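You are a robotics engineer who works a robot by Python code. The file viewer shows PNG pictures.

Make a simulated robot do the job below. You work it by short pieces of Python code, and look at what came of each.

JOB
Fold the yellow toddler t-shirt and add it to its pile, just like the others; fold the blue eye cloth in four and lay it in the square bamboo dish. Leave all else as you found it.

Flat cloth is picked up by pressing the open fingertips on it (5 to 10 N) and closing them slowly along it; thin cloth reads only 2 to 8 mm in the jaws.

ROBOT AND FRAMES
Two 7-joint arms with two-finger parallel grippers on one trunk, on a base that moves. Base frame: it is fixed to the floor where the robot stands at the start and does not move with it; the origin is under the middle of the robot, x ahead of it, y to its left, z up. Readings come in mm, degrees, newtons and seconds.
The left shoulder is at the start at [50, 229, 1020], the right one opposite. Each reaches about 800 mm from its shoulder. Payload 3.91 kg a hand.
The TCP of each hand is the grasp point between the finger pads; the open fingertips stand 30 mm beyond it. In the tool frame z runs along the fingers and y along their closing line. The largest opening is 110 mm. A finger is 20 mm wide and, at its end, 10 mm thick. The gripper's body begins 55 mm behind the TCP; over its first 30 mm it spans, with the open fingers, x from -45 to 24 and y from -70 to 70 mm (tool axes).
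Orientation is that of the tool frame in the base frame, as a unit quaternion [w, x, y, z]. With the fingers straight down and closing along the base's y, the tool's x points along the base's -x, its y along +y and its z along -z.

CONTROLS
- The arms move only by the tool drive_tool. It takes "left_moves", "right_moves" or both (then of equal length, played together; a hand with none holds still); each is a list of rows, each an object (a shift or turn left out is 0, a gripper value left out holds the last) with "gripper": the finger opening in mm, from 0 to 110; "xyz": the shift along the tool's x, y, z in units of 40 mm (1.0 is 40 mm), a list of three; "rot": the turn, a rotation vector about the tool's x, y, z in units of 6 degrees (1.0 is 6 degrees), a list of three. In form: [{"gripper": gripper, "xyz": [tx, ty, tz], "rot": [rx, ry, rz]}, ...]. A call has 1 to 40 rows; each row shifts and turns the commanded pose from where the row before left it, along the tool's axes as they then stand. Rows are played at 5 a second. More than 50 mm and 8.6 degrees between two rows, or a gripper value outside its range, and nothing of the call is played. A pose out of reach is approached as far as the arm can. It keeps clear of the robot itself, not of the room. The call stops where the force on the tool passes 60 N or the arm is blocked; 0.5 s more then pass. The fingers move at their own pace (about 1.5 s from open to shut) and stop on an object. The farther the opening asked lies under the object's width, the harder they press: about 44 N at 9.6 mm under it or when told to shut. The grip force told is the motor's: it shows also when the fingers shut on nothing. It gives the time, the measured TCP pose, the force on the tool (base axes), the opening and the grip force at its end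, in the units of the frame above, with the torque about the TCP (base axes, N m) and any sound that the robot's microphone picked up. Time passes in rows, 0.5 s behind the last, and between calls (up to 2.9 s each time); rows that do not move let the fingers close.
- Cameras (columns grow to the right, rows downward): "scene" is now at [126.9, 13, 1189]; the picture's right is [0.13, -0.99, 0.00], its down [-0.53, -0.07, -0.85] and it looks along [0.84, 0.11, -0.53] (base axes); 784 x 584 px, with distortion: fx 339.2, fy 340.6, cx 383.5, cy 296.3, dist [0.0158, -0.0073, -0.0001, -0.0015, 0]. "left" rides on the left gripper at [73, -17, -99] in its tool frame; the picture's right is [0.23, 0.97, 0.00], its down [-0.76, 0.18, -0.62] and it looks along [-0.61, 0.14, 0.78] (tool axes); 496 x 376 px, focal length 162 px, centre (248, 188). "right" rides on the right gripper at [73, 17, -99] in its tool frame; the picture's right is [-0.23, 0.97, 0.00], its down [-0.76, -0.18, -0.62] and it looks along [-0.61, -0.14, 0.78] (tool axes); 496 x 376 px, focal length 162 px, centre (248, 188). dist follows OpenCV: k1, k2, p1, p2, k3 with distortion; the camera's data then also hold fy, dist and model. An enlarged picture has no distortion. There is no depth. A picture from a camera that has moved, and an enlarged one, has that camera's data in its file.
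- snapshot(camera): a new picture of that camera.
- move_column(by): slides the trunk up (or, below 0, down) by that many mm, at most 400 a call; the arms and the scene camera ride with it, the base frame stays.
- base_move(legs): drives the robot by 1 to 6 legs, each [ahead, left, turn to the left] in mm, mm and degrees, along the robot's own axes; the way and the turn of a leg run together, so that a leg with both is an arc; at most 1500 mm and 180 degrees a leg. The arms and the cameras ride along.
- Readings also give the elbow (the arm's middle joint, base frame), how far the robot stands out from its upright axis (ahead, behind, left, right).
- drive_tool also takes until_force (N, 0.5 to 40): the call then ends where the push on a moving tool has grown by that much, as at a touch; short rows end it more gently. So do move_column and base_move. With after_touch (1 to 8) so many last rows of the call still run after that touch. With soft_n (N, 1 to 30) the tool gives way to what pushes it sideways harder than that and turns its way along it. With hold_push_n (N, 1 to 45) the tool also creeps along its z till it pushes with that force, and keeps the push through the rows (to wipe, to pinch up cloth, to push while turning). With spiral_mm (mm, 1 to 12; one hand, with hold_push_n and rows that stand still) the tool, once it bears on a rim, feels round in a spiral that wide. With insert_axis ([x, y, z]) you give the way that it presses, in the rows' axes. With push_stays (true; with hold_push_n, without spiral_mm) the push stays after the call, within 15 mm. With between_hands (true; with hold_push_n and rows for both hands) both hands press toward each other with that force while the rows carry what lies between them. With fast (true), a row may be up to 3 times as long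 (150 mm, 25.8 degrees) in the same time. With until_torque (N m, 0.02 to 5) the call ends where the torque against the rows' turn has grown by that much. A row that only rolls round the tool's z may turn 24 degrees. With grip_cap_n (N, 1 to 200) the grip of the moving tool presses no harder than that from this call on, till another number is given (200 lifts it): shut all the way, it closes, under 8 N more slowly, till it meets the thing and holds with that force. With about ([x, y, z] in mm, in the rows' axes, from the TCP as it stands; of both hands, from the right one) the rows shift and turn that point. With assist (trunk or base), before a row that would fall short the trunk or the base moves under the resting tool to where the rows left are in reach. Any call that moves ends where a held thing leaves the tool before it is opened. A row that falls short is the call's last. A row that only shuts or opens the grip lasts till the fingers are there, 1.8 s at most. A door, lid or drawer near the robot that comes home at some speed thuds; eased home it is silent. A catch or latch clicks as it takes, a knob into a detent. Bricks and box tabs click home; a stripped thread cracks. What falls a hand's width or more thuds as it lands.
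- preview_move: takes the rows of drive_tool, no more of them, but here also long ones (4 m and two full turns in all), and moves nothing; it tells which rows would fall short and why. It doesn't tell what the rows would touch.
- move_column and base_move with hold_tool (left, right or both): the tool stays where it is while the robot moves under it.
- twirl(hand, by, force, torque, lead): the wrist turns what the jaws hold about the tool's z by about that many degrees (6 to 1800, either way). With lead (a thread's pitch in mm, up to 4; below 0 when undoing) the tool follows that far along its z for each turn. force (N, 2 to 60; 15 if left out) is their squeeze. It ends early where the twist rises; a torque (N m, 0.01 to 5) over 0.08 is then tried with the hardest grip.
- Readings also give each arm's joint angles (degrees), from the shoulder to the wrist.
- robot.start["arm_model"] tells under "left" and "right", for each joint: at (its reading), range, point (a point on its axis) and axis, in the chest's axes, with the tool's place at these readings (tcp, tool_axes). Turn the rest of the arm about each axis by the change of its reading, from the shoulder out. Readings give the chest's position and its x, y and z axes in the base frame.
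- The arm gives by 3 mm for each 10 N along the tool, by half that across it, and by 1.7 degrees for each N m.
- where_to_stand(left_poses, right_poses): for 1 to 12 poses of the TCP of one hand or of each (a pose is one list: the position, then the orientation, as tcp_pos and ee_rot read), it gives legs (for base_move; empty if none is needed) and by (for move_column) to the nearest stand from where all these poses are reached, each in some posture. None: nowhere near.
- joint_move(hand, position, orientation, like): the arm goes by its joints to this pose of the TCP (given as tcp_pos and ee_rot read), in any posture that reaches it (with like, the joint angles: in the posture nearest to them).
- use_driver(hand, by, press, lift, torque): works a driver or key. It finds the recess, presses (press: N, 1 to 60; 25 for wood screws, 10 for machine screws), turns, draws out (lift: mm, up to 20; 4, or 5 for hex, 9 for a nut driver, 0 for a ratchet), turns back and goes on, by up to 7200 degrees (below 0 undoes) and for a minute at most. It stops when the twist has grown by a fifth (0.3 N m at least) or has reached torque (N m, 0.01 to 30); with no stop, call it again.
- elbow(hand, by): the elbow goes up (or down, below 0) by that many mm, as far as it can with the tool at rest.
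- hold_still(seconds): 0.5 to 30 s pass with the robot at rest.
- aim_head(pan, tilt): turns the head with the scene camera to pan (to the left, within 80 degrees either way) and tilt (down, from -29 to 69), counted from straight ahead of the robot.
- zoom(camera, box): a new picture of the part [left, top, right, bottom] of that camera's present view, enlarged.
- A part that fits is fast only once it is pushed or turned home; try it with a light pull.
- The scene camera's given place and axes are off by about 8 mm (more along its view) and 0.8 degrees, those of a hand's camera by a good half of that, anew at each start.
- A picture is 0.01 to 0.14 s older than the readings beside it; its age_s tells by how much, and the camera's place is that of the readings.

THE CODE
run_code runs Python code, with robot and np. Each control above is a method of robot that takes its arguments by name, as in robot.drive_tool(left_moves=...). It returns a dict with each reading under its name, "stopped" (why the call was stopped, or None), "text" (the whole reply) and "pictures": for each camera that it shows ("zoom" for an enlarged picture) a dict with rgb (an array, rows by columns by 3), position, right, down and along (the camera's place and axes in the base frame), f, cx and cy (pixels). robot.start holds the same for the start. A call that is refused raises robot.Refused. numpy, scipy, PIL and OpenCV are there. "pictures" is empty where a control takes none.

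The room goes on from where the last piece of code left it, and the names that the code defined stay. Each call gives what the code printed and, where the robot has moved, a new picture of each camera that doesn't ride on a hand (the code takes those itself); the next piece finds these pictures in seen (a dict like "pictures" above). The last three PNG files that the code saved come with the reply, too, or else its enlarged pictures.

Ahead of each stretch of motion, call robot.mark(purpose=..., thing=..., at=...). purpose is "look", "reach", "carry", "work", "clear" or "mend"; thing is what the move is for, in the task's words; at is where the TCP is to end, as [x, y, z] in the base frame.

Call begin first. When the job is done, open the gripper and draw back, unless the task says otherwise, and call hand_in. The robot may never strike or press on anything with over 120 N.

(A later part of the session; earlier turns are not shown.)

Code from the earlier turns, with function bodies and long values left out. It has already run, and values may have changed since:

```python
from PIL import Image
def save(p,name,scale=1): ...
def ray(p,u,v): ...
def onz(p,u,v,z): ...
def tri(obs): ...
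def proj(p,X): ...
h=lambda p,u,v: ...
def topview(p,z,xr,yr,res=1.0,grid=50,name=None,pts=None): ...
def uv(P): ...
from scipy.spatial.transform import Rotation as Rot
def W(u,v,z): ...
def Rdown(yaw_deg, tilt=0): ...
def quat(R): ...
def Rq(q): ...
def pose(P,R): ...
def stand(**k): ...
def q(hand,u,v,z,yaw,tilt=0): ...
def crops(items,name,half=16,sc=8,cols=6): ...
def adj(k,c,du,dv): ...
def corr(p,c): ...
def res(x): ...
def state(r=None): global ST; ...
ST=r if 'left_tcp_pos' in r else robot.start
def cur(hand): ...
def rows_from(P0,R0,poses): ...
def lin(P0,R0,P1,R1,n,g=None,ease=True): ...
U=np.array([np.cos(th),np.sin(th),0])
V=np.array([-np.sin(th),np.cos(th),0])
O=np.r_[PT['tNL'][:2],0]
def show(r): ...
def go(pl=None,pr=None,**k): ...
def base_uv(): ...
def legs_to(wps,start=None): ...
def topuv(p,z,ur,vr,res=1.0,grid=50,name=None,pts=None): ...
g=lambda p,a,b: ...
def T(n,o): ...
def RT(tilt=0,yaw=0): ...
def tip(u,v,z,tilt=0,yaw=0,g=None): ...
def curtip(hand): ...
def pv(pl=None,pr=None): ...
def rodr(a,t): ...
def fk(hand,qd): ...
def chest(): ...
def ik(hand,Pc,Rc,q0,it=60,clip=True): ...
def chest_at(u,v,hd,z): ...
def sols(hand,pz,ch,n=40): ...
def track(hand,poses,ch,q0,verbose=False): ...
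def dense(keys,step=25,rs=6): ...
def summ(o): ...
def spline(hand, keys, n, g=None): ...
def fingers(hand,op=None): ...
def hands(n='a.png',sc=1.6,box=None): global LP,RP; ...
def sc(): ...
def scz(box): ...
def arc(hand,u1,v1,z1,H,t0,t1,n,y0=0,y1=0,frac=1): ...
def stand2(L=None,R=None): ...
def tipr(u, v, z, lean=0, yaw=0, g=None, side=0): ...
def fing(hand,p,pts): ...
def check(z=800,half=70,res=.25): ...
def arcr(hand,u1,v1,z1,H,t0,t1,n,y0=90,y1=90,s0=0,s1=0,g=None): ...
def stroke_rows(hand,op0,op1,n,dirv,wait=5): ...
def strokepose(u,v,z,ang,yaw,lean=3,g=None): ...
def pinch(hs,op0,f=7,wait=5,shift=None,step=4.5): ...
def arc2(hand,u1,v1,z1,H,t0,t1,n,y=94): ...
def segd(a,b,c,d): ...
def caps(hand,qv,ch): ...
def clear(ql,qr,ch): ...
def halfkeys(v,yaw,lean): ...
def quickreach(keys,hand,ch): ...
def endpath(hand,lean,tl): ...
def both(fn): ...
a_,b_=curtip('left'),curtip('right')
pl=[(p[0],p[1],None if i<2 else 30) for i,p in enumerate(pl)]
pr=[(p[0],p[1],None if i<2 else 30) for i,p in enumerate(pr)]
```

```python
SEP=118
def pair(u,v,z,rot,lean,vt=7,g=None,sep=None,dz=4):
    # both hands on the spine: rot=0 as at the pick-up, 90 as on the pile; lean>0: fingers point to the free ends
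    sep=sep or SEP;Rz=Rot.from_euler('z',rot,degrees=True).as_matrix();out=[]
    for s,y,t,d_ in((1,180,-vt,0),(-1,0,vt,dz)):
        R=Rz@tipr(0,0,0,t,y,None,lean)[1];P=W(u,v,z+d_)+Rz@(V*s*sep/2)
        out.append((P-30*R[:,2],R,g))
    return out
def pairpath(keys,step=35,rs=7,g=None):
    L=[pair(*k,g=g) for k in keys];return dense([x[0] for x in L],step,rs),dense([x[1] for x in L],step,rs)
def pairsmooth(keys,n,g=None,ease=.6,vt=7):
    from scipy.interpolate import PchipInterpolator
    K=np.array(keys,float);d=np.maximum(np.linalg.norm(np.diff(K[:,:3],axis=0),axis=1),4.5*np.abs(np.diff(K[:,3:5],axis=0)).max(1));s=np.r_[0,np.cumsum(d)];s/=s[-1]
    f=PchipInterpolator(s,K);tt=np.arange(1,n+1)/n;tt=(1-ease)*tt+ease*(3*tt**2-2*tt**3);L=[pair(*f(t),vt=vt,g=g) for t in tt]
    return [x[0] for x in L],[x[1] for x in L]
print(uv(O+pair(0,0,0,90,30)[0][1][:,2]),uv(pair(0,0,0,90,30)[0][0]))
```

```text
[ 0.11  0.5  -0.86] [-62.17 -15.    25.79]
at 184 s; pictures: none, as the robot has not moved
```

```python
ql,qr=ST['left_joint angles'],ST['right_joint angles']
def sim(keys,ch,ql,qr,n,lab):
    A,B=pairsmooth(keys,n);a=track('left',A,ch,ql);b=track('right',B,ch,qr)
    print(lab,'L',summ(a),'| R',summ(b),'clr',np.round(np.min([clear(x[3],y[3],ch) for x,y in zip(a,b)],0)),'j7',a[-1][3][6].round());return a[-1][3],b[-1][3]
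for z in(1180,1250):
    c1=chest_at(285,-812,90,z)
    q1,q2=sim([(260,-411,806+z-1180,0,-8),(245,-400,1030,0,0),(250,-330,1085,45,0),(255,-260,1090,90,0)],c1,ql,qr,14,f'lift{z}')
    for bu,bv in((610,-915),(650,-915),(690,-915),(650,-880)):
        c2=chest_at(bu,bv,90,z)
        sim([(255+bu-285,-260+bv+812,1090,90,0),(607,-320,1050,90,3),(607,-400,1010,90,12),(607,-480,935,90,25),(607,-545,874,90,38),(607,-575,900,90,30)],c2,q1,q2,14,f'  lay{bu,bv}')
```

```text
lift1180 L err 0.001 margin 24 j6 at 5/14 elbowz>=1123 | R err 0.001 margin 25 j6 at 13/14 elbowz>=1106 clr [47. 80.] j7 133.0
  lay(610, -915) L err 0.174 margin 0 j5 at 10/14 elbowz>=952 | R err 0.001 margin 5 j4 at 13/14 elbowz>=1154 clr [38. 45.] j7 169.0
  lay(650, -915) L err 0.127 margin 0 j5 at 10/14 elbowz>=961 | R err 0.001 margin 10 j4 at 13/14 elbowz>=1167 clr [38. 36.] j7 166.0
  lay(690, -915) L err 0.105 margin 0 j5 at 11/14 elbowz>=974 | R err 0.001 margin 16 j4 at 13/14 elbowz>=1174 clr [37. 32.] j7 162.0
  lay(650, -880) L err 0.257 margin 0 j7 at 6/14 elbowz>=956 | R err 0.001 margin 6 j4 at 13/14 elbowz>=1167 clr [39.  1.] j7 170.0
lift1250 L err 0.001 margin 27 j6 at 4/14 elbowz>=1190 | R err 0.000 margin 29 j6 at 3/14 elbowz>=1173 clr [47. 80.] j7 136.0
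  lay(610, -915) L err 0.368 margin 0 j5 at 10/14 elbowz>=1026 | R err 0.001 margin 11 j4 at 13/14 elbowz>=1144 clr [39. 45.] j7 172.0
  lay(650, -915) L err 0.346 margin 0 j5 at 10/14 elbowz>=1045 | R err 0.001 margin 16 j4 at 13/14 elbowz>=1150 clr [37. 36.] j7 172.0
  lay(690, -915) L err 0.315 margin 0 j5 at 10/14 elbowz>=1062 | R err 0.001 margin 22 j2 at 2/14 elbowz>=1156 clr [35. 32.] j7 169.0
  lay(650, -880) L err 0.482 margin 0 j5 at 9/14 elbowz>=1038 | R err 0.001 margin 12 j4 at 13/14 elbowz>=1140 clr [38.  1.] j7 172.0
at 184 s; pictures: none, as the robot has not moved
```

```python
c1=chest_at(285,-812,90,1180)
q1,q2=sim([(260,-411,806,0,-8),(245,-400,1030,0,0),(250,-330,1085,45,0),(255,-260,1090,90,0)],c1,ql,qr,14,'lift')
for z in(1110,1180):
  for bu,bv,hd in((650,-915,90),(700,-930,90),(650,-970,90),(700,-970,90),(680,-930,105),(640,-930,75)):
    for ln in(22,32):
        c2=chest_at(bu,bv,hd,z)
        sim([(607,-370,1075,90,0),(607,-330,1040,90,2),(607,-400,1010,90,ln*.3),(607,-480,935,90,ln*.66),(607,-545,874,90,ln),(607,-570,900,90,ln*.7)],c2,q1,q2,12,f'{z,bu,bv,hd,ln}')
```

```text
lift L err 0.001 margin 24 j6 at 5/14 elbowz>=1123 | R err 0.001 margin 25 j6 at 13/14 elbowz>=1106 clr [47. 80.] j7 133.0
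(1110, 650, -915, 90, 22) L err 0.070 margin 0 j7 at 7/12 elbowz>=944 | R err 0.001 margin 15 j4 at 10/12 elbowz>=1198 clr [43. 91.] j7 172.0
(1110, 650, -915, 90, 32) L err 0.031 margin 0 j7 at 6/12 elbowz>=920 | R err 0.001 margin 11 j4 at 10/12 elbowz>=1196 clr [39. 60.] j7 172.0
(1110, 700, -930, 90, 22) L err 0.001 margin 0 j7 at 8/12 elbowz>=1012 | R err 0.004 margin 4 j2 at 1/12 elbowz>=1191 clr [ 43. 103.] j7 169.0
(1110, 700, -930, 90, 32) L err 0.007 margin 0 j4 at 10/12 elbowz>=955 | R err 3.816 margin 0 j2 at 2/12 elbowz>=893 clr [42. -1.] j7 167.0
(1110, 650, -970, 90, 22) L err 0.001 margin 0 j7 at 8/12 elbowz>=986 | R err 3.095 margin 0 j2 at 3/12 elbowz>=1078 clr [-2. 19.] j7 168.0
(1110, 650, -970, 90, 32) L err 0.001 margin 0 j7 at 7/12 elbowz>=949 | R err 0.105 margin 0 j4 at 0/12 elbowz>=1183 clr [ 39. 115.] j7 168.0
(1110, 700, -970, 90, 22) L err 0.001 margin 1 j7 at 9/12 elbowz>=1069 | R err 5.402 margin 0 j4 at 0/12 elbowz>=937 clr [ 50. -14.] j7 167.0
(1110, 700, -970, 90, 32) L err 0.001 margin 2 j7 at 8/12 elbowz>=986 | R err 3.749 margin 0 j2 at 3/12 elbowz>=1130 clr [51. 19.] j7 163.0
(1110, 680, -930, 105, 22) L err 0.086 margin 0 j2 at 0/12 elbowz>=1043 | R err 0.000 margin 10 j4 at 10/12 elbowz>=1186 clr [ 23. 103.] j7 166.0
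(1110, 680, -930, 105, 32) L err 0.087 margin 1 j4 at 0/12 elbowz>=967 | R err 0.001 margin 6 j4 at 10/12 elbowz>=1187 clr [39. 72.] j7 163.0
(1110, 640, -930, 75, 22) L err 0.121 margin 0 j7 at 7/12 elbowz>=925 | R err 2.796 margin 0 j2 at 0/12 elbowz>=1060 clr [102.  74.] j7 172.0
(1110, 640, -930, 75, 32) L err 0.222 margin 0 j7 at 6/12 elbowz>=909 | R err 3.202 margin 0 j2 at 0/12 elbowz>=985 clr [69. 28.] j7 172.0
(1180, 650, -915, 90, 22) L err 0.001 margin 1 j7 at 7/12 elbowz>=969 | R err 0.001 margin 17 j4 at 11/12 elbowz>=1194 clr [43. 91.] j7 165.0
(1180, 650, -915, 90, 32) L err 0.001 margin 0 j7 at 6/12 elbowz>=961 | R err 0.001 margin 14 j4 at 11/12 elbowz>=1181 clr [40. 60.] j7 164.0
(1180, 700, -930, 90, 22) L err 0.001 margin 2 j7 at 8/12 elbowz>=1029 | R err 0.001 margin 15 j2 at 1/12 elbowz>=1194 clr [ 43. 103.] j7 163.0
(1180, 700, -930, 90, 32) L err 0.001 margin 2 j7 at 7/12 elbowz>=990 | R err 0.001 margin 15 j2 at 1/12 elbowz>=1185 clr [39. 72.] j7 159.0
(1180, 650, -970, 90, 22) L err 0.001 margin 2 j7 at 8/12 elbowz>=1010 | R err 5.772 margin 0 j2 at 2/12 elbowz>=1081 clr [-14.  19.] j7 162.0
(1180, 650, -970, 90, 32) L err 0.001 margin 2 j7 at 7/12 elbowz>=976 | R err 6.082 margin 0 j2 at 2/12 elbowz>=1060 clr [-11.  19.] j7 160.0
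(1180, 700, -970, 90, 22) L err 0.001 margin 3 j7 at 8/12 elbowz>=1071 | R err 3.209 margin 0 j2 at 3/12 elbowz>=1148 clr [48. 19.] j7 163.0
(1180, 700, -970, 90, 32) L err 0.001 margin 2 j7 at 7/12 elbowz>=1013 | R err 3.276 margin 0 j2 at 3/12 elbowz>=1119 clr [50. 19.] j7 158.0
(1180, 680, -930, 105, 22) L err 0.010 margin 3 j7 at 8/12 elbowz>=1045 | R err 0.000 margin 12 j4 at 11/12 elbowz>=1185 clr [ 43. 103.] j7 160.0
(1180, 680, -930, 105, 32) L err 0.013 margin 3 j7 at 7/12 elbowz>=996 | R err 0.001 margin 9 j4 at 11/12 elbowz>=1175 clr [39. 72.] j7 157.0
(1180, 640, -930, 75, 22) L err 0.023 margin 0 j7 at 6/12 elbowz>=958 | R err 5.997 margin 0 j2 at 0/12 elbowz>=1039 clr [93. 30.] j7 168.0
(1180, 640, -930, 75, 32) L err 0.124 margin 0 j7 at 6/12 elbowz>=957 | R err 4.401 margin 0 j2 at 0/12 elbowz>=914 clr [ 94. -76.] j7 167.0
at 184 s; pictures: none, as the robot has not moved
```

```python
def pair(u,v,z,rot,lean,vt=7,g=None,sep=None,dz=4):
    sep=sep or SEP;Rz=Rot.from_euler('z',rot,degrees=True).as_matrix();out=[]
    for s,y,t,d_ in((1,166-6*rot/90,-vt,0),(-1,0,vt,dz)):
        R=Rz@tipr(0,0,0,t,y,None,lean)[1];P=W(u,v,z+d_)+Rz@(V*s*sep/2)
        out.append((P-30*R[:,2],R,g))
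    return out
q1,q2=sim([(260,-411,806,0,-8),(245,-400,1030,0,0),(250,-330,1085,45,0),(255,-260,1090,90,0)],c1,ql,qr,14,'lift')
sim([(640,-370,1085,90,0),(607,-330,1040,90,2),(607,-400,1010,90,10),(607,-480,935,90,22),(607,-545,874,90,34),(607,-570,900,90,24)],chest_at(680,-925,90,1180),q1,q2,14,'lay')
gl,gr=pair(260,-411,813,0,-8);gl=(gl[0]+U*1,gl[1]);gr=(gr[0]-U*1,gr[1])
pl=lin(*cur('left'),*gl,5,g=33);pr=lin(*cur('right'),*gr,5,g=33)
if 'every row' in pv(pl,pr):
    r=go(pl,pr);show(r);print(curtip('left'),curtip('right'))
    hands('b.png',box=[168,100,328,220])
    pinch(['left','right'],33,f=8,wait=5,shift=dict(left=(6,0),right=(6,0)),step=4.5)
    hands(box=[148,80,348,232])
```

```text
lift L err 0.001 margin 24 j6 at 5/14 elbowz>=1123 | R err 0.001 margin 25 j6 at 13/14 elbowz>=1106 clr [37. 80.] j7 113.0
lay L err 0.001 margin 3 j4 at 13/14 elbowz>=1054 | R err 0.001 margin 19 j4 at 13/14 elbowz>=1178 clr [36. 58.] j7 155.0
every row is in reach
stopped None; time 186.0; left_tcp_pos [824.4, -173.9, 842.5]; right_tcp_pos [854.7, -295.5, 846.2]; left_opening 32.6; right_opening 32.6; left_ft_force [-0.7, 0.6, 0.1]; right_ft_force [0.0, 0.2, 0.6]; left_finger_force 0.6; right_finger_force 0.1; left_elbow [630.0, -342.9, 1104.0]; right_elbow [1164.1, -210.8, 1090.1]; robot x, y, heading [962.9, -618.1, 105.1]; stands out [580.0, 300.0, 320.0, 350.0]; chest position [962.2, -617.4, 1177.2]; 
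[ 261.   -350.95  812.99] [ 259.01 -469.25  816.69]
stopped None; time 194.6; left_tcp_pos [828.9, -174.4, 832.4]; right_tcp_pos [856.3, -293.5, 836.9]; left_opening 7.8; right_opening 8.5; left_ft_force [-0.9, -0.8, 8.4]; right_ft_force [-2.1, 0.6, 8.3]; left_finger_force 9.9; right_finger_force 12.3; left_elbow [636.1, -342.0, 1099.0]; right_elbow [1168.0, -213.1, 1083.9]; robot x, y, heading [962.9, -618.1, 105.1]; stands out [580.0, 300.0, 310.0, 360.0]; chest position [962.3, -618.3, 1177.2]; 
[ 265.08 -352.47  802.89] [ 260.79 -467.64  807.45]
at 195 s; pictures: scene, b.png, a.png
```

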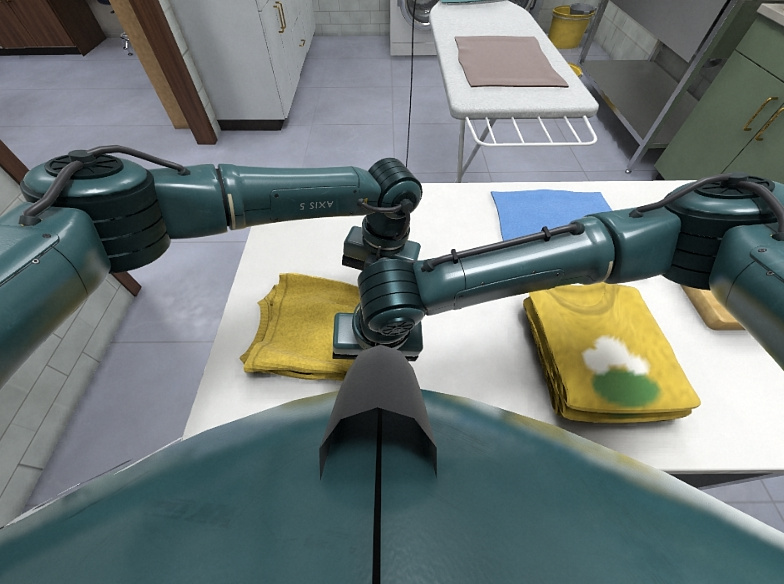

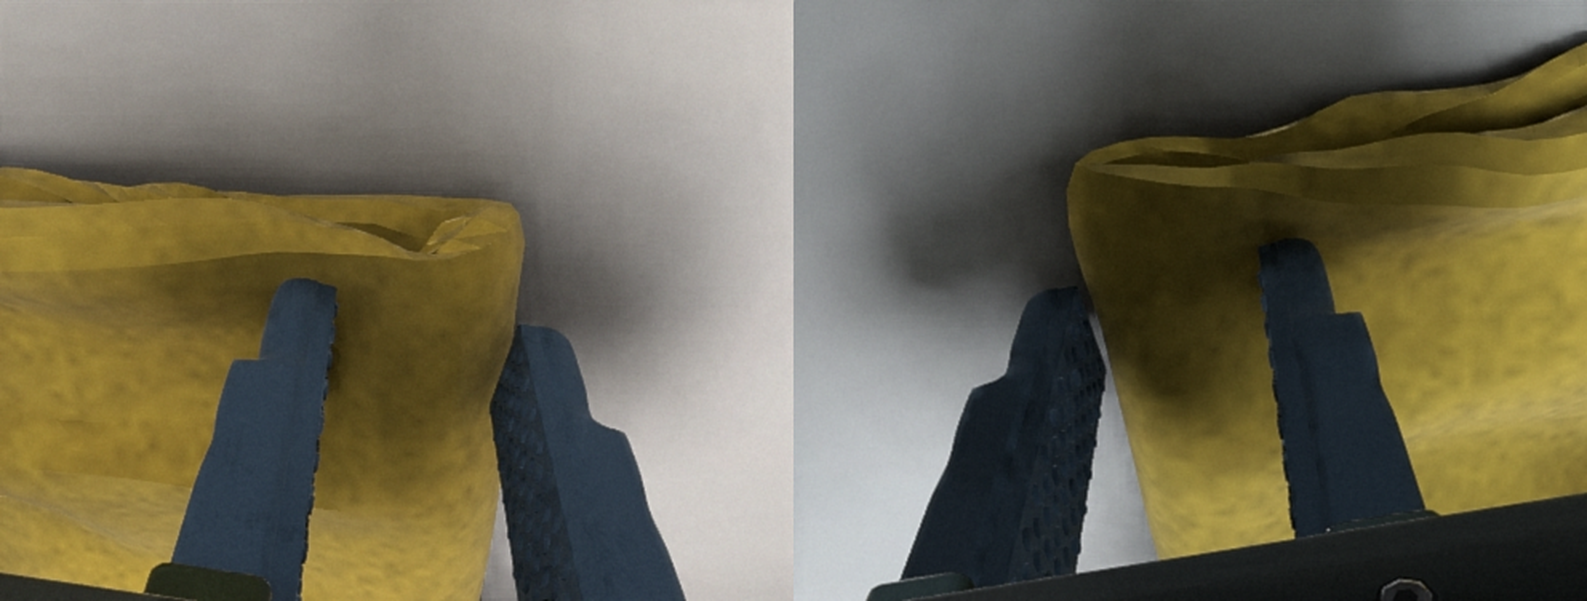

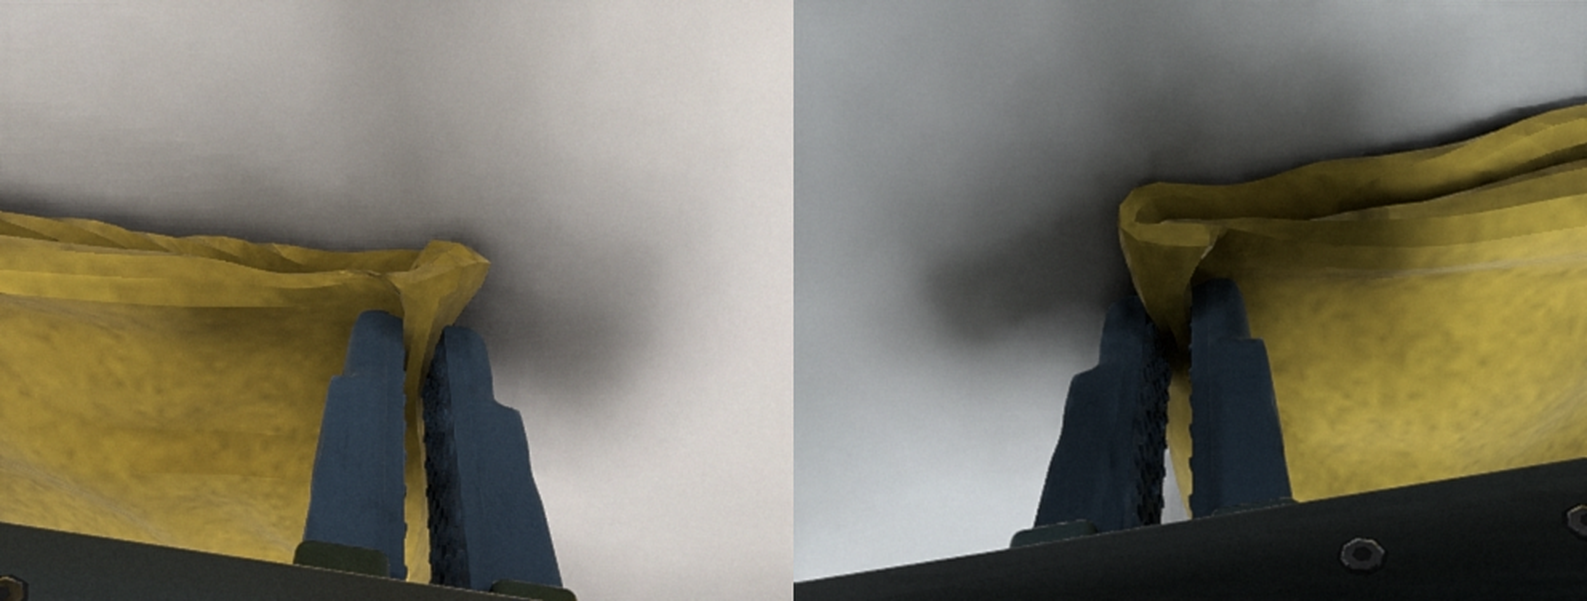

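```python
SEP=116
pl,pr=pairsmooth([(263,-410,803,0,-8),(255,-410,860,0,-7),(222,-408,960,0,-3),(200,-400,1045,0,0)],14,g=0)
if 'every row' in pv(pl,pr):
    robot.mark(purpose='carry',thing='folded yellow t-shirt to its pile',at=list(pair(607,-545,874,90,34)[1][0]))
    r=go(pl,pr);show(r);print(curtip('left'),curtip('right'))
    hands(box=[88,0,408,242])
    p=scz([120,150,480,420]);save(p,'b.png',1.3)
```

```text
every row is in reach
stopped None; time 197.9; left_tcp_pos [758.0, -181.5, 1072.1]; right_tcp_pos [790.9, -300.2, 1074.2]; left_opening 6.8; right_opening 8.2; left_ft_force [0.0, 0.0, -0.7]; right_ft_force [0.0, 0.7, -0.3]; left_finger_force 5.8; right_finger_force 9.4; left_elbow [550.0, -377.0, 1216.0]; right_elbow [1074.0, -217.0, 1219.0]; robot x, y, heading [962.9, -618.1, 105.1]; stands out [590.0, 300.0, 400.0, 300.0]; chest position [962.1, -617.5, 1177.1]; 
[ 199.09 -341.52 1042.34] [ 200.32 -457.46 1044.4 ]
at 199 s; pictures: scene, a.png, b.png
```

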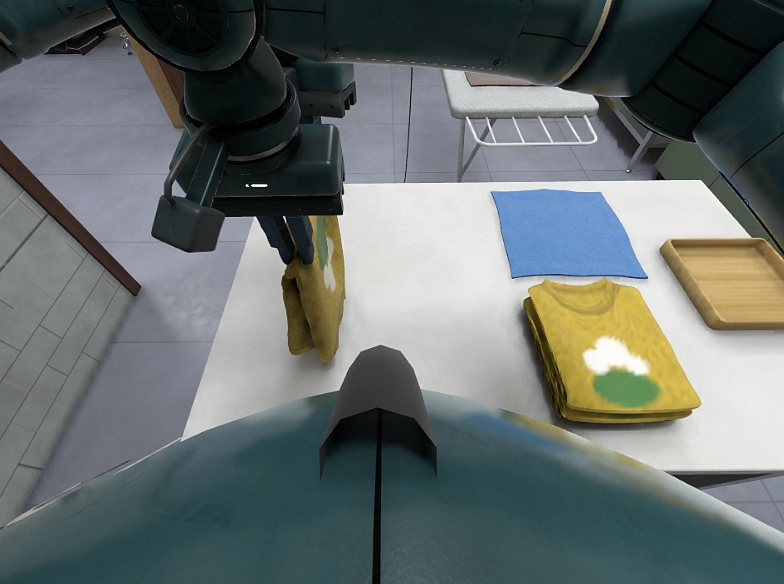

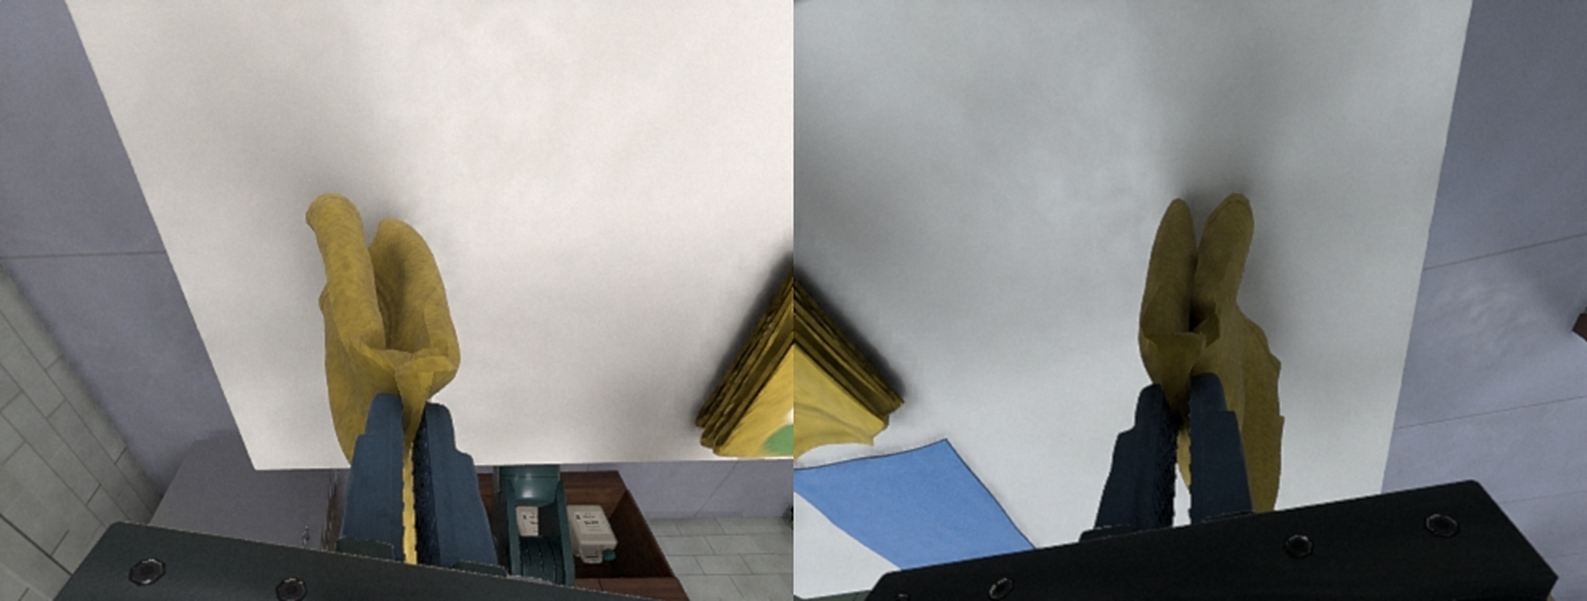

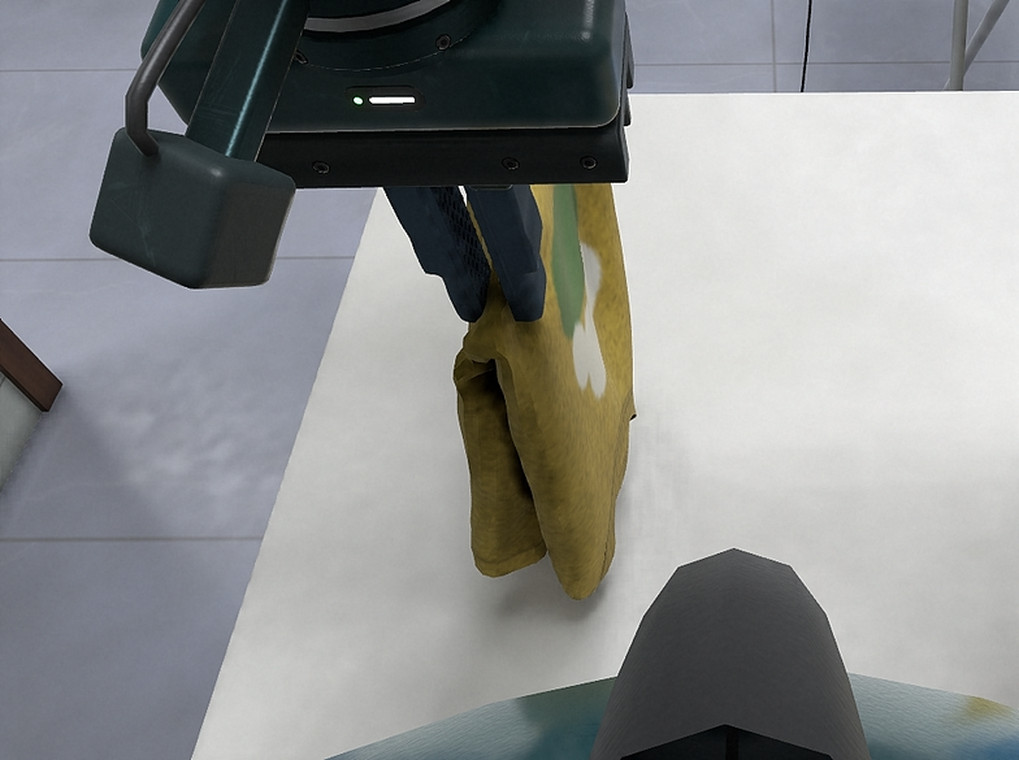

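```python
pl,pr=pairsmooth([(200,-400,1043,0,0),(202,-396,1052,2,0)],3,g=0)
r=go(pl,pr,grip_cap_n=35);show(r)
pl,pr=pairsmooth([(202,-396,1052,2,0),(215,-335,1085,45,0),(225,-262,1092,90,0)],18,g=0)
if 'every row' in pv(pl,pr) and min(ST['left_finger_force'],ST['right_finger_force'])>4:
    r=go(pl,pr);show(r);print(curtip('left'),curtip('right'),ST['left_joint angles'])
    hands(box=[88,0,408,242])
```

```text
stopped None; time 199.8; left_tcp_pos [758.4, -176.9, 1081.4]; right_tcp_pos [793.1, -296.3, 1085.5]; left_opening 5.1; right_opening 6.1; left_ft_force [-0.2, -0.3, -0.2]; right_ft_force [-0.3, 0.4, 0.4]; left_finger_force 33.2; right_finger_force 35.1; left_elbow [554.1, -375.0, 1221.0]; right_elbow [1077.9, -216.1, 1224.1]; robot x, y, heading [962.9, -618.1, 105.1]; stands out [590.0, 300.0, 400.0, 300.0]; chest position [962.2, -617.3, 1177.1]; 
every row is in reach
stopped None; time 204.2; left_tcp_pos [704.1, -117.7, 1121.0]; right_tcp_pos [824.5, -85.8, 1125.2]; left_opening 4.8; right_opening 5.8; left_ft_force [0.1, 0.3, -0.3]; right_ft_force [-0.2, 0.2, 0.0]; left_finger_force 32.2; right_finger_force 33.6; left_elbow [548.2, -385.1, 1244.1]; right_elbow [1102.0, -209.1, 1220.9]; robot x, y, heading [962.9, -618.1, 105.1]; stands out [610.0, 300.0, 400.0, 310.0]; chest position [962.2, -617.3, 1177.1]; 
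[ 167.05 -262.29 1091.23] [ 284.37 -262.28 1095.41] [103.2, 24.5, -87.1, 69.4, -76.5, 97.0, 117.0]
at 204 s; pictures: scene, a.png
```

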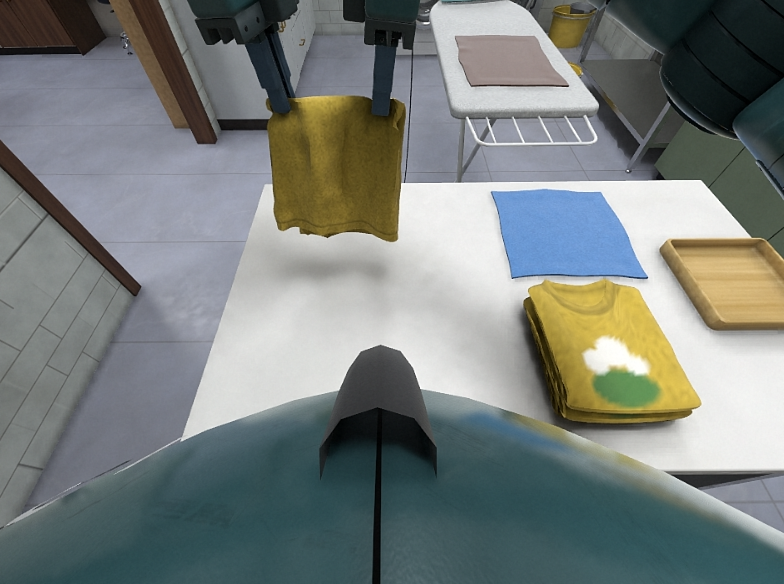

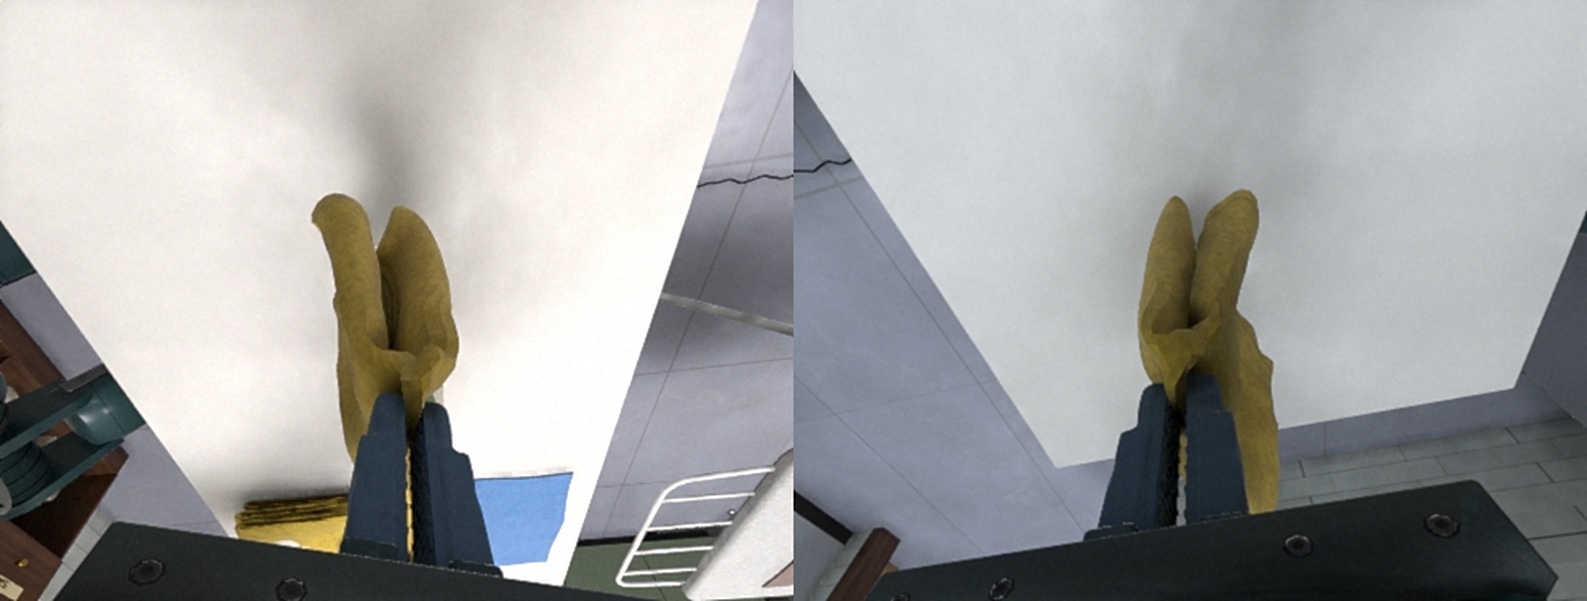

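```python
r=robot.base_move(legs=legs_to([(668,-912,90)]));show(r);print(base_uv(),curtip('left'),curtip('right'))
hands(box=[88,0,408,242])
pz_=scz([200,70,500,380]);save(pz_,'b.png',1.5)
topuv(pz_,851,(470,750),(-620,-300),0.4,20,'top.png');
```

```text
stopped None; time 209.7; left_tcp_pos [1103.4, -112.7, 1121.1]; right_tcp_pos [1223.5, -80.3, 1125.7]; left_opening 4.8; right_opening 5.8; left_ft_force [0.2, 0.2, 0.0]; right_ft_force [-0.4, 0.4, -0.1]; left_finger_force 32.0; right_finger_force 33.6; left_elbow [947.2, -379.8, 1244.0]; right_elbow [1499.0, -204.0, 1221.1]; robot x, y, heading [1360.3, -611.8, 105.4]; stands out [610.0, 300.0, 400.0, 310.0]; chest position [1362.5, -611.8, 1177.1]; 
(np.float64(670.2432609330472), np.float64(-908.5974096731808), np.float64(90.48120814458662)) [ 554.17 -360.26 1091.33] [ 671.37 -359.93 1095.91]
at 210 s; pictures: scene, a.png, b.png, top.png
```

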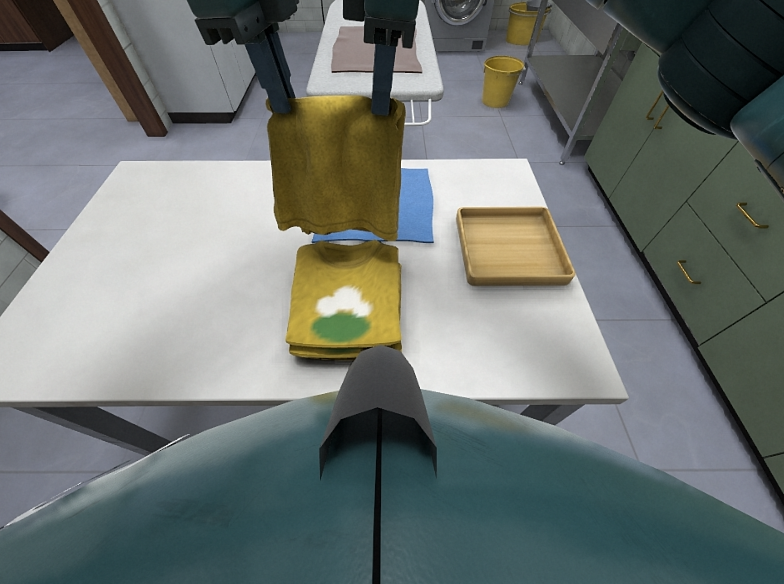

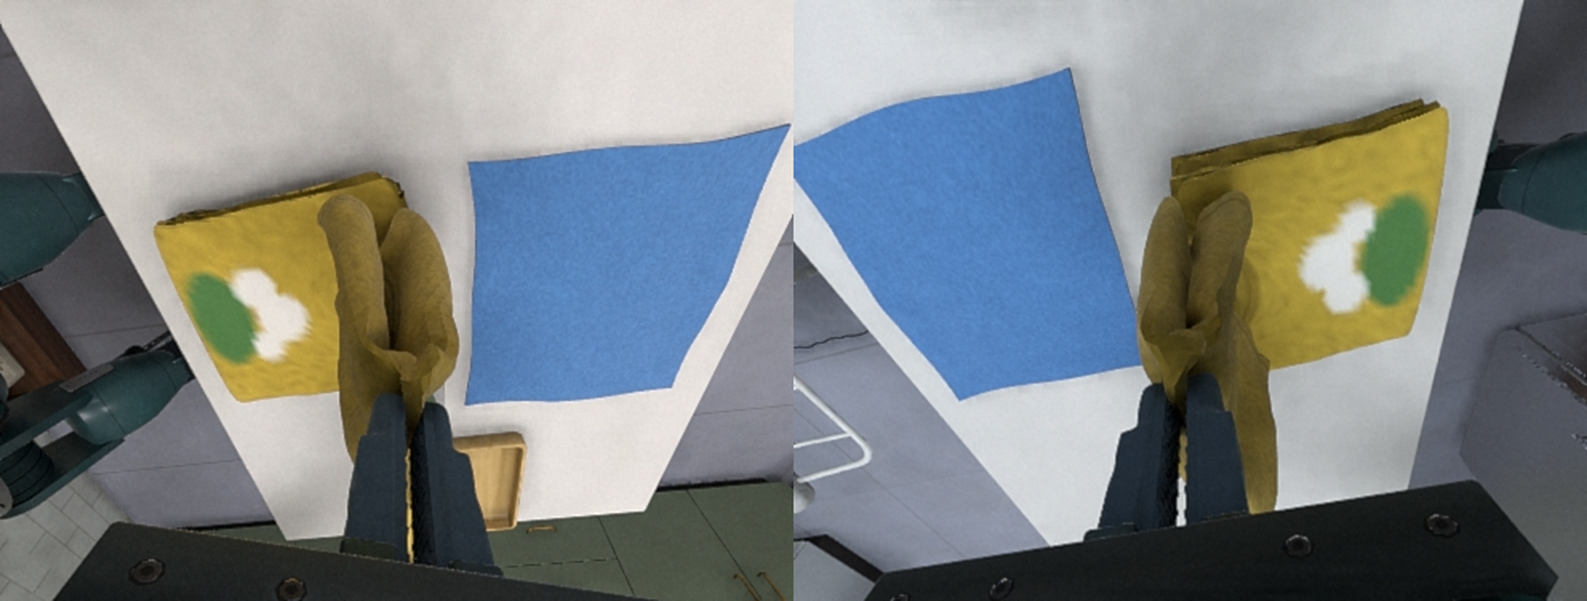

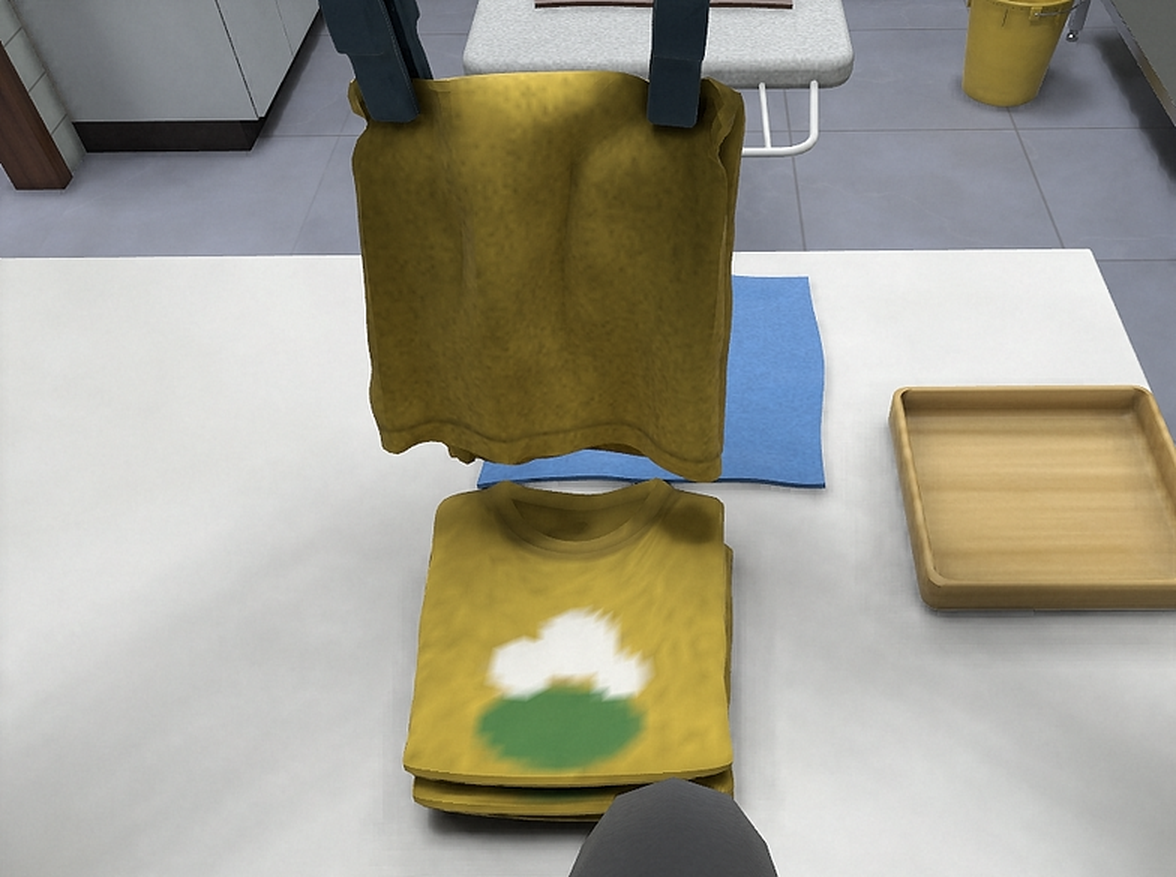

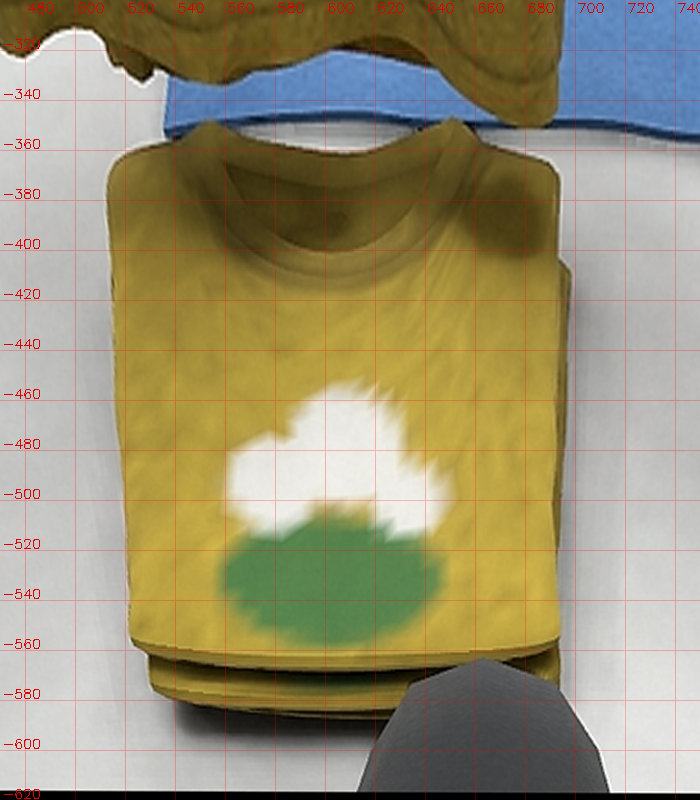

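```python
def onv(p,a,b,v):
    o,d=ray(p,a,b);t=(v-(o-O)@V)/(d@V);return uv(o+d*t)
for n,(a,b,v) in dict(tipL=(392,122,-372),tipR=(674,126,-373),topL=(349,95,-360),topR=(744,100,-360),spine=(560,72,-360),midL=(365,300,-375),midR=(732,300,-365),hemL=(385,451,-385),hemR=(715,480,-385),hemM=(560,458,-385),collar=(465,462,-350)).items(): print(n,onv(pz_,a/1.5,b/1.5,v))
Lc,Rc=corr(LP,'L'),corr(RP,'R')
T('hem L corner',[(pz_,385/1.5,451/1.5),(Lc,325/1.6,200/1.6)]);T('hem R corner',[(pz_,715/1.5,478/1.5),(Rc,(1238-794)/1.6,195/1.6)])
for n,(a,b) in dict(NL=(469,162),FL=(790,124),FR=(673,387),NR=(465,405)).items(): print('blue L',n,uv(onz(Lc,a/1.6,b/1.6,799)))
for n,(a,b) in dict(NR=(1071,68),NL=(1139,366),FL=(960,400)).items(): print('blue R',n,uv(onz(Rc,(a-794)/1.6,b/1.6,803)))
print('pile L',uv(onz(Lc,157/1.6,228/1.6,851)),uv(onz(Lc,238/1.6,401/1.6,851)),'pile R',uv(onz(Rc,(1448-794)/1.6,108/1.6,855)),uv(onz(Rc,(1410-794)/1.6,335/1.6,855)))
zd=scz([440,190,600,300]);save(zd,'b.png',1.3);topuv(zd,822,(790,1050),(-450,-190),0.3,20,'top.png');
```

```text
tipL [ 545.28 -372.   1090.45]
tipR [ 666.81 -373.   1088.01]
topL [ 525.96 -360.   1096.25]
topR [ 697.29 -360.   1092.4 ]
spine [ 618.5  -360.   1104.72]
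midL [ 510.37 -375.   1004.47]
midR [ 695.   -365.    995.57]
hemL [ 498.11 -385.    911.77]
hemR [ 687.78 -385.    886.62]
hemM [ 597.87 -385.    905.29]
collar [ 531.28 -350.    869.03]
hem L corner [ 510.69 -403.57  931.54] [4.4, 4.4]
hem R corner [ 686.11 -403.79  907.44] [1.0, 1.0]
blue L NL [ 528.59 -299.83  799.  ]
blue L FL [534.66 -49.8  799.  ]
blue L FR [781.48 -50.88 799.  ]
blue L NR [ 776.66 -302.78  799.  ]
blue R NR [ 766.7  -305.59  803.  ]
blue R NL [ 521.13 -275.94  803.  ]
blue R FL [529.76 -49.84 803.  ]
pile L [ 532.66 -550.42  851.  ] [ 700.08 -553.5   851.  ] pile R [ 689.54 -555.01  855.  ] [ 518.57 -555.55  855.  ]
at 210 s; pictures: b.png, top.png
```

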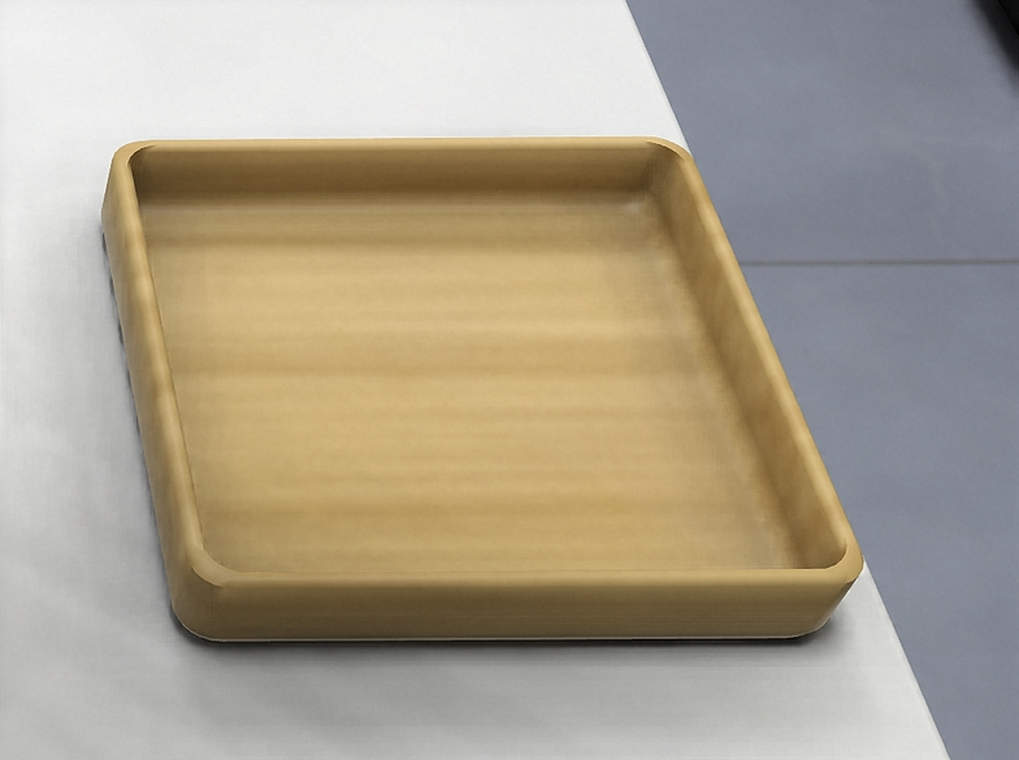

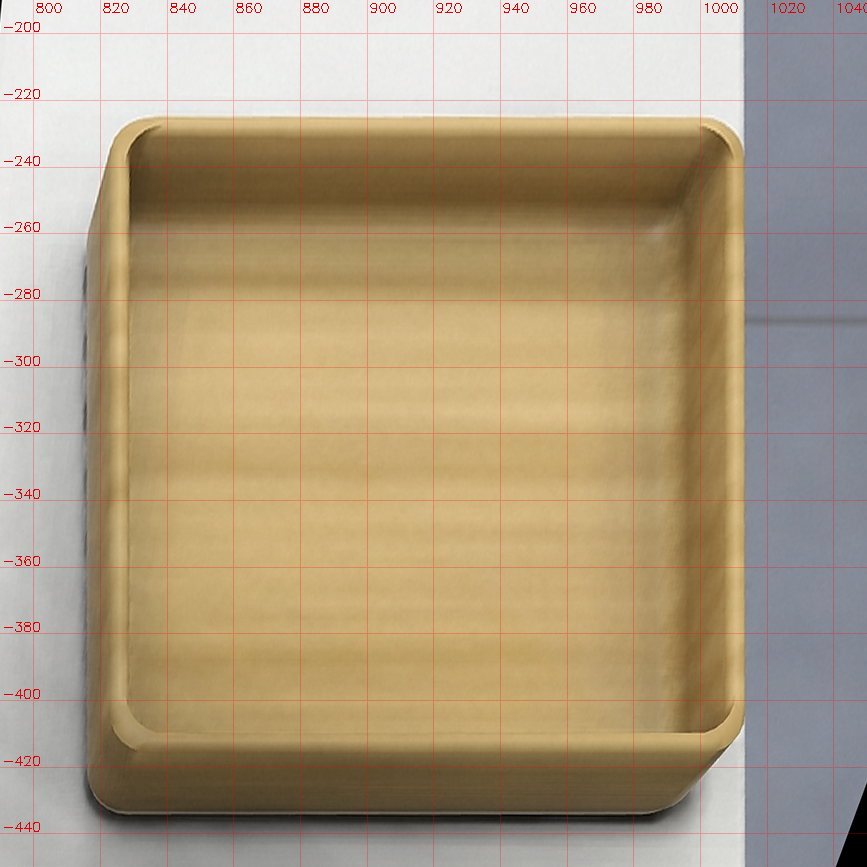

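```python
SEP=117
keys=[(613,-360,1091,90,0),(612,-318,1070,89,3),(612,-308,1036,88,5)]
keys2=[(612,-308,1036,88,5),(612,-348,1020,88,9),(613,-410,996,88,15),(614,-470,953,88,22),(615,-518,905,88,29),(616,-542,880,88,33)]
pl,pr=pairsmooth(keys,7,g=0);pl2,pr2=pairsmooth(keys2,18,g=0)
pl3,pr3=pairsmooth([keys2[-1],(616,-556,872,88,33),(616,-575,885,88,27),(616,-585,930,88,15)],6)
if 'every row' in pv(pl+pl2+pl3,pr+pr2+pr3):
    r=go(pl,pr);show(r)
    hands('c.png',box=[88,0,408,242])
    r=go(pl2,pr2);show(r);print(curtip('left'),curtip('right'))
    hands(box=[88,20,408,262])
    p=scz([240,200,460,380]);save(p,'b.png',1.3)
```

```text
every row is in reach
stopped None; time 212.2; left_tcp_pos [1089.8, -63.5, 1065.2]; right_tcp_pos [1210.2, -35.4, 1069.4]; left_opening 4.8; right_opening 5.8; left_ft_force [-0.1, 0.1, -0.3]; right_ft_force [-0.4, 0.4, 0.2]; left_finger_force 32.3; right_finger_force 33.8; left_elbow [964.0, -363.1, 1218.2]; right_elbow [1484.0, -205.0, 1196.2]; robot x, y, heading [1360.5, -611.8, 105.4]; stands out [660.0, 300.0, 380.0, 300.0]; chest position [1362.5, -611.7, 1177.1]; 
stopped None; time 216.9; left_tcp_pos [1158.1, -299.8, 905.6]; right_tcp_pos [1275.0, -274.1, 908.3]; left_opening 4.8; right_opening 5.8; left_ft_force [-0.2, 0.4, 0.8]; right_ft_force [-0.6, 0.5, 0.7]; left_finger_force 31.8; right_finger_force 33.3; left_elbow [870.0, -472.0, 1095.9]; right_elbow [1565.0, -204.1, 1095.0]; robot x, y, heading [1360.5, -611.8, 105.4]; stands out [410.0, 300.0, 500.0, 360.0]; chest position [1362.6, -611.8, 1177.0]; 
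[ 558.98 -538.8   880.67] [ 672.36 -543.88  883.32]
at 217 s; pictures: scene, c.png, a.png, b.png
```

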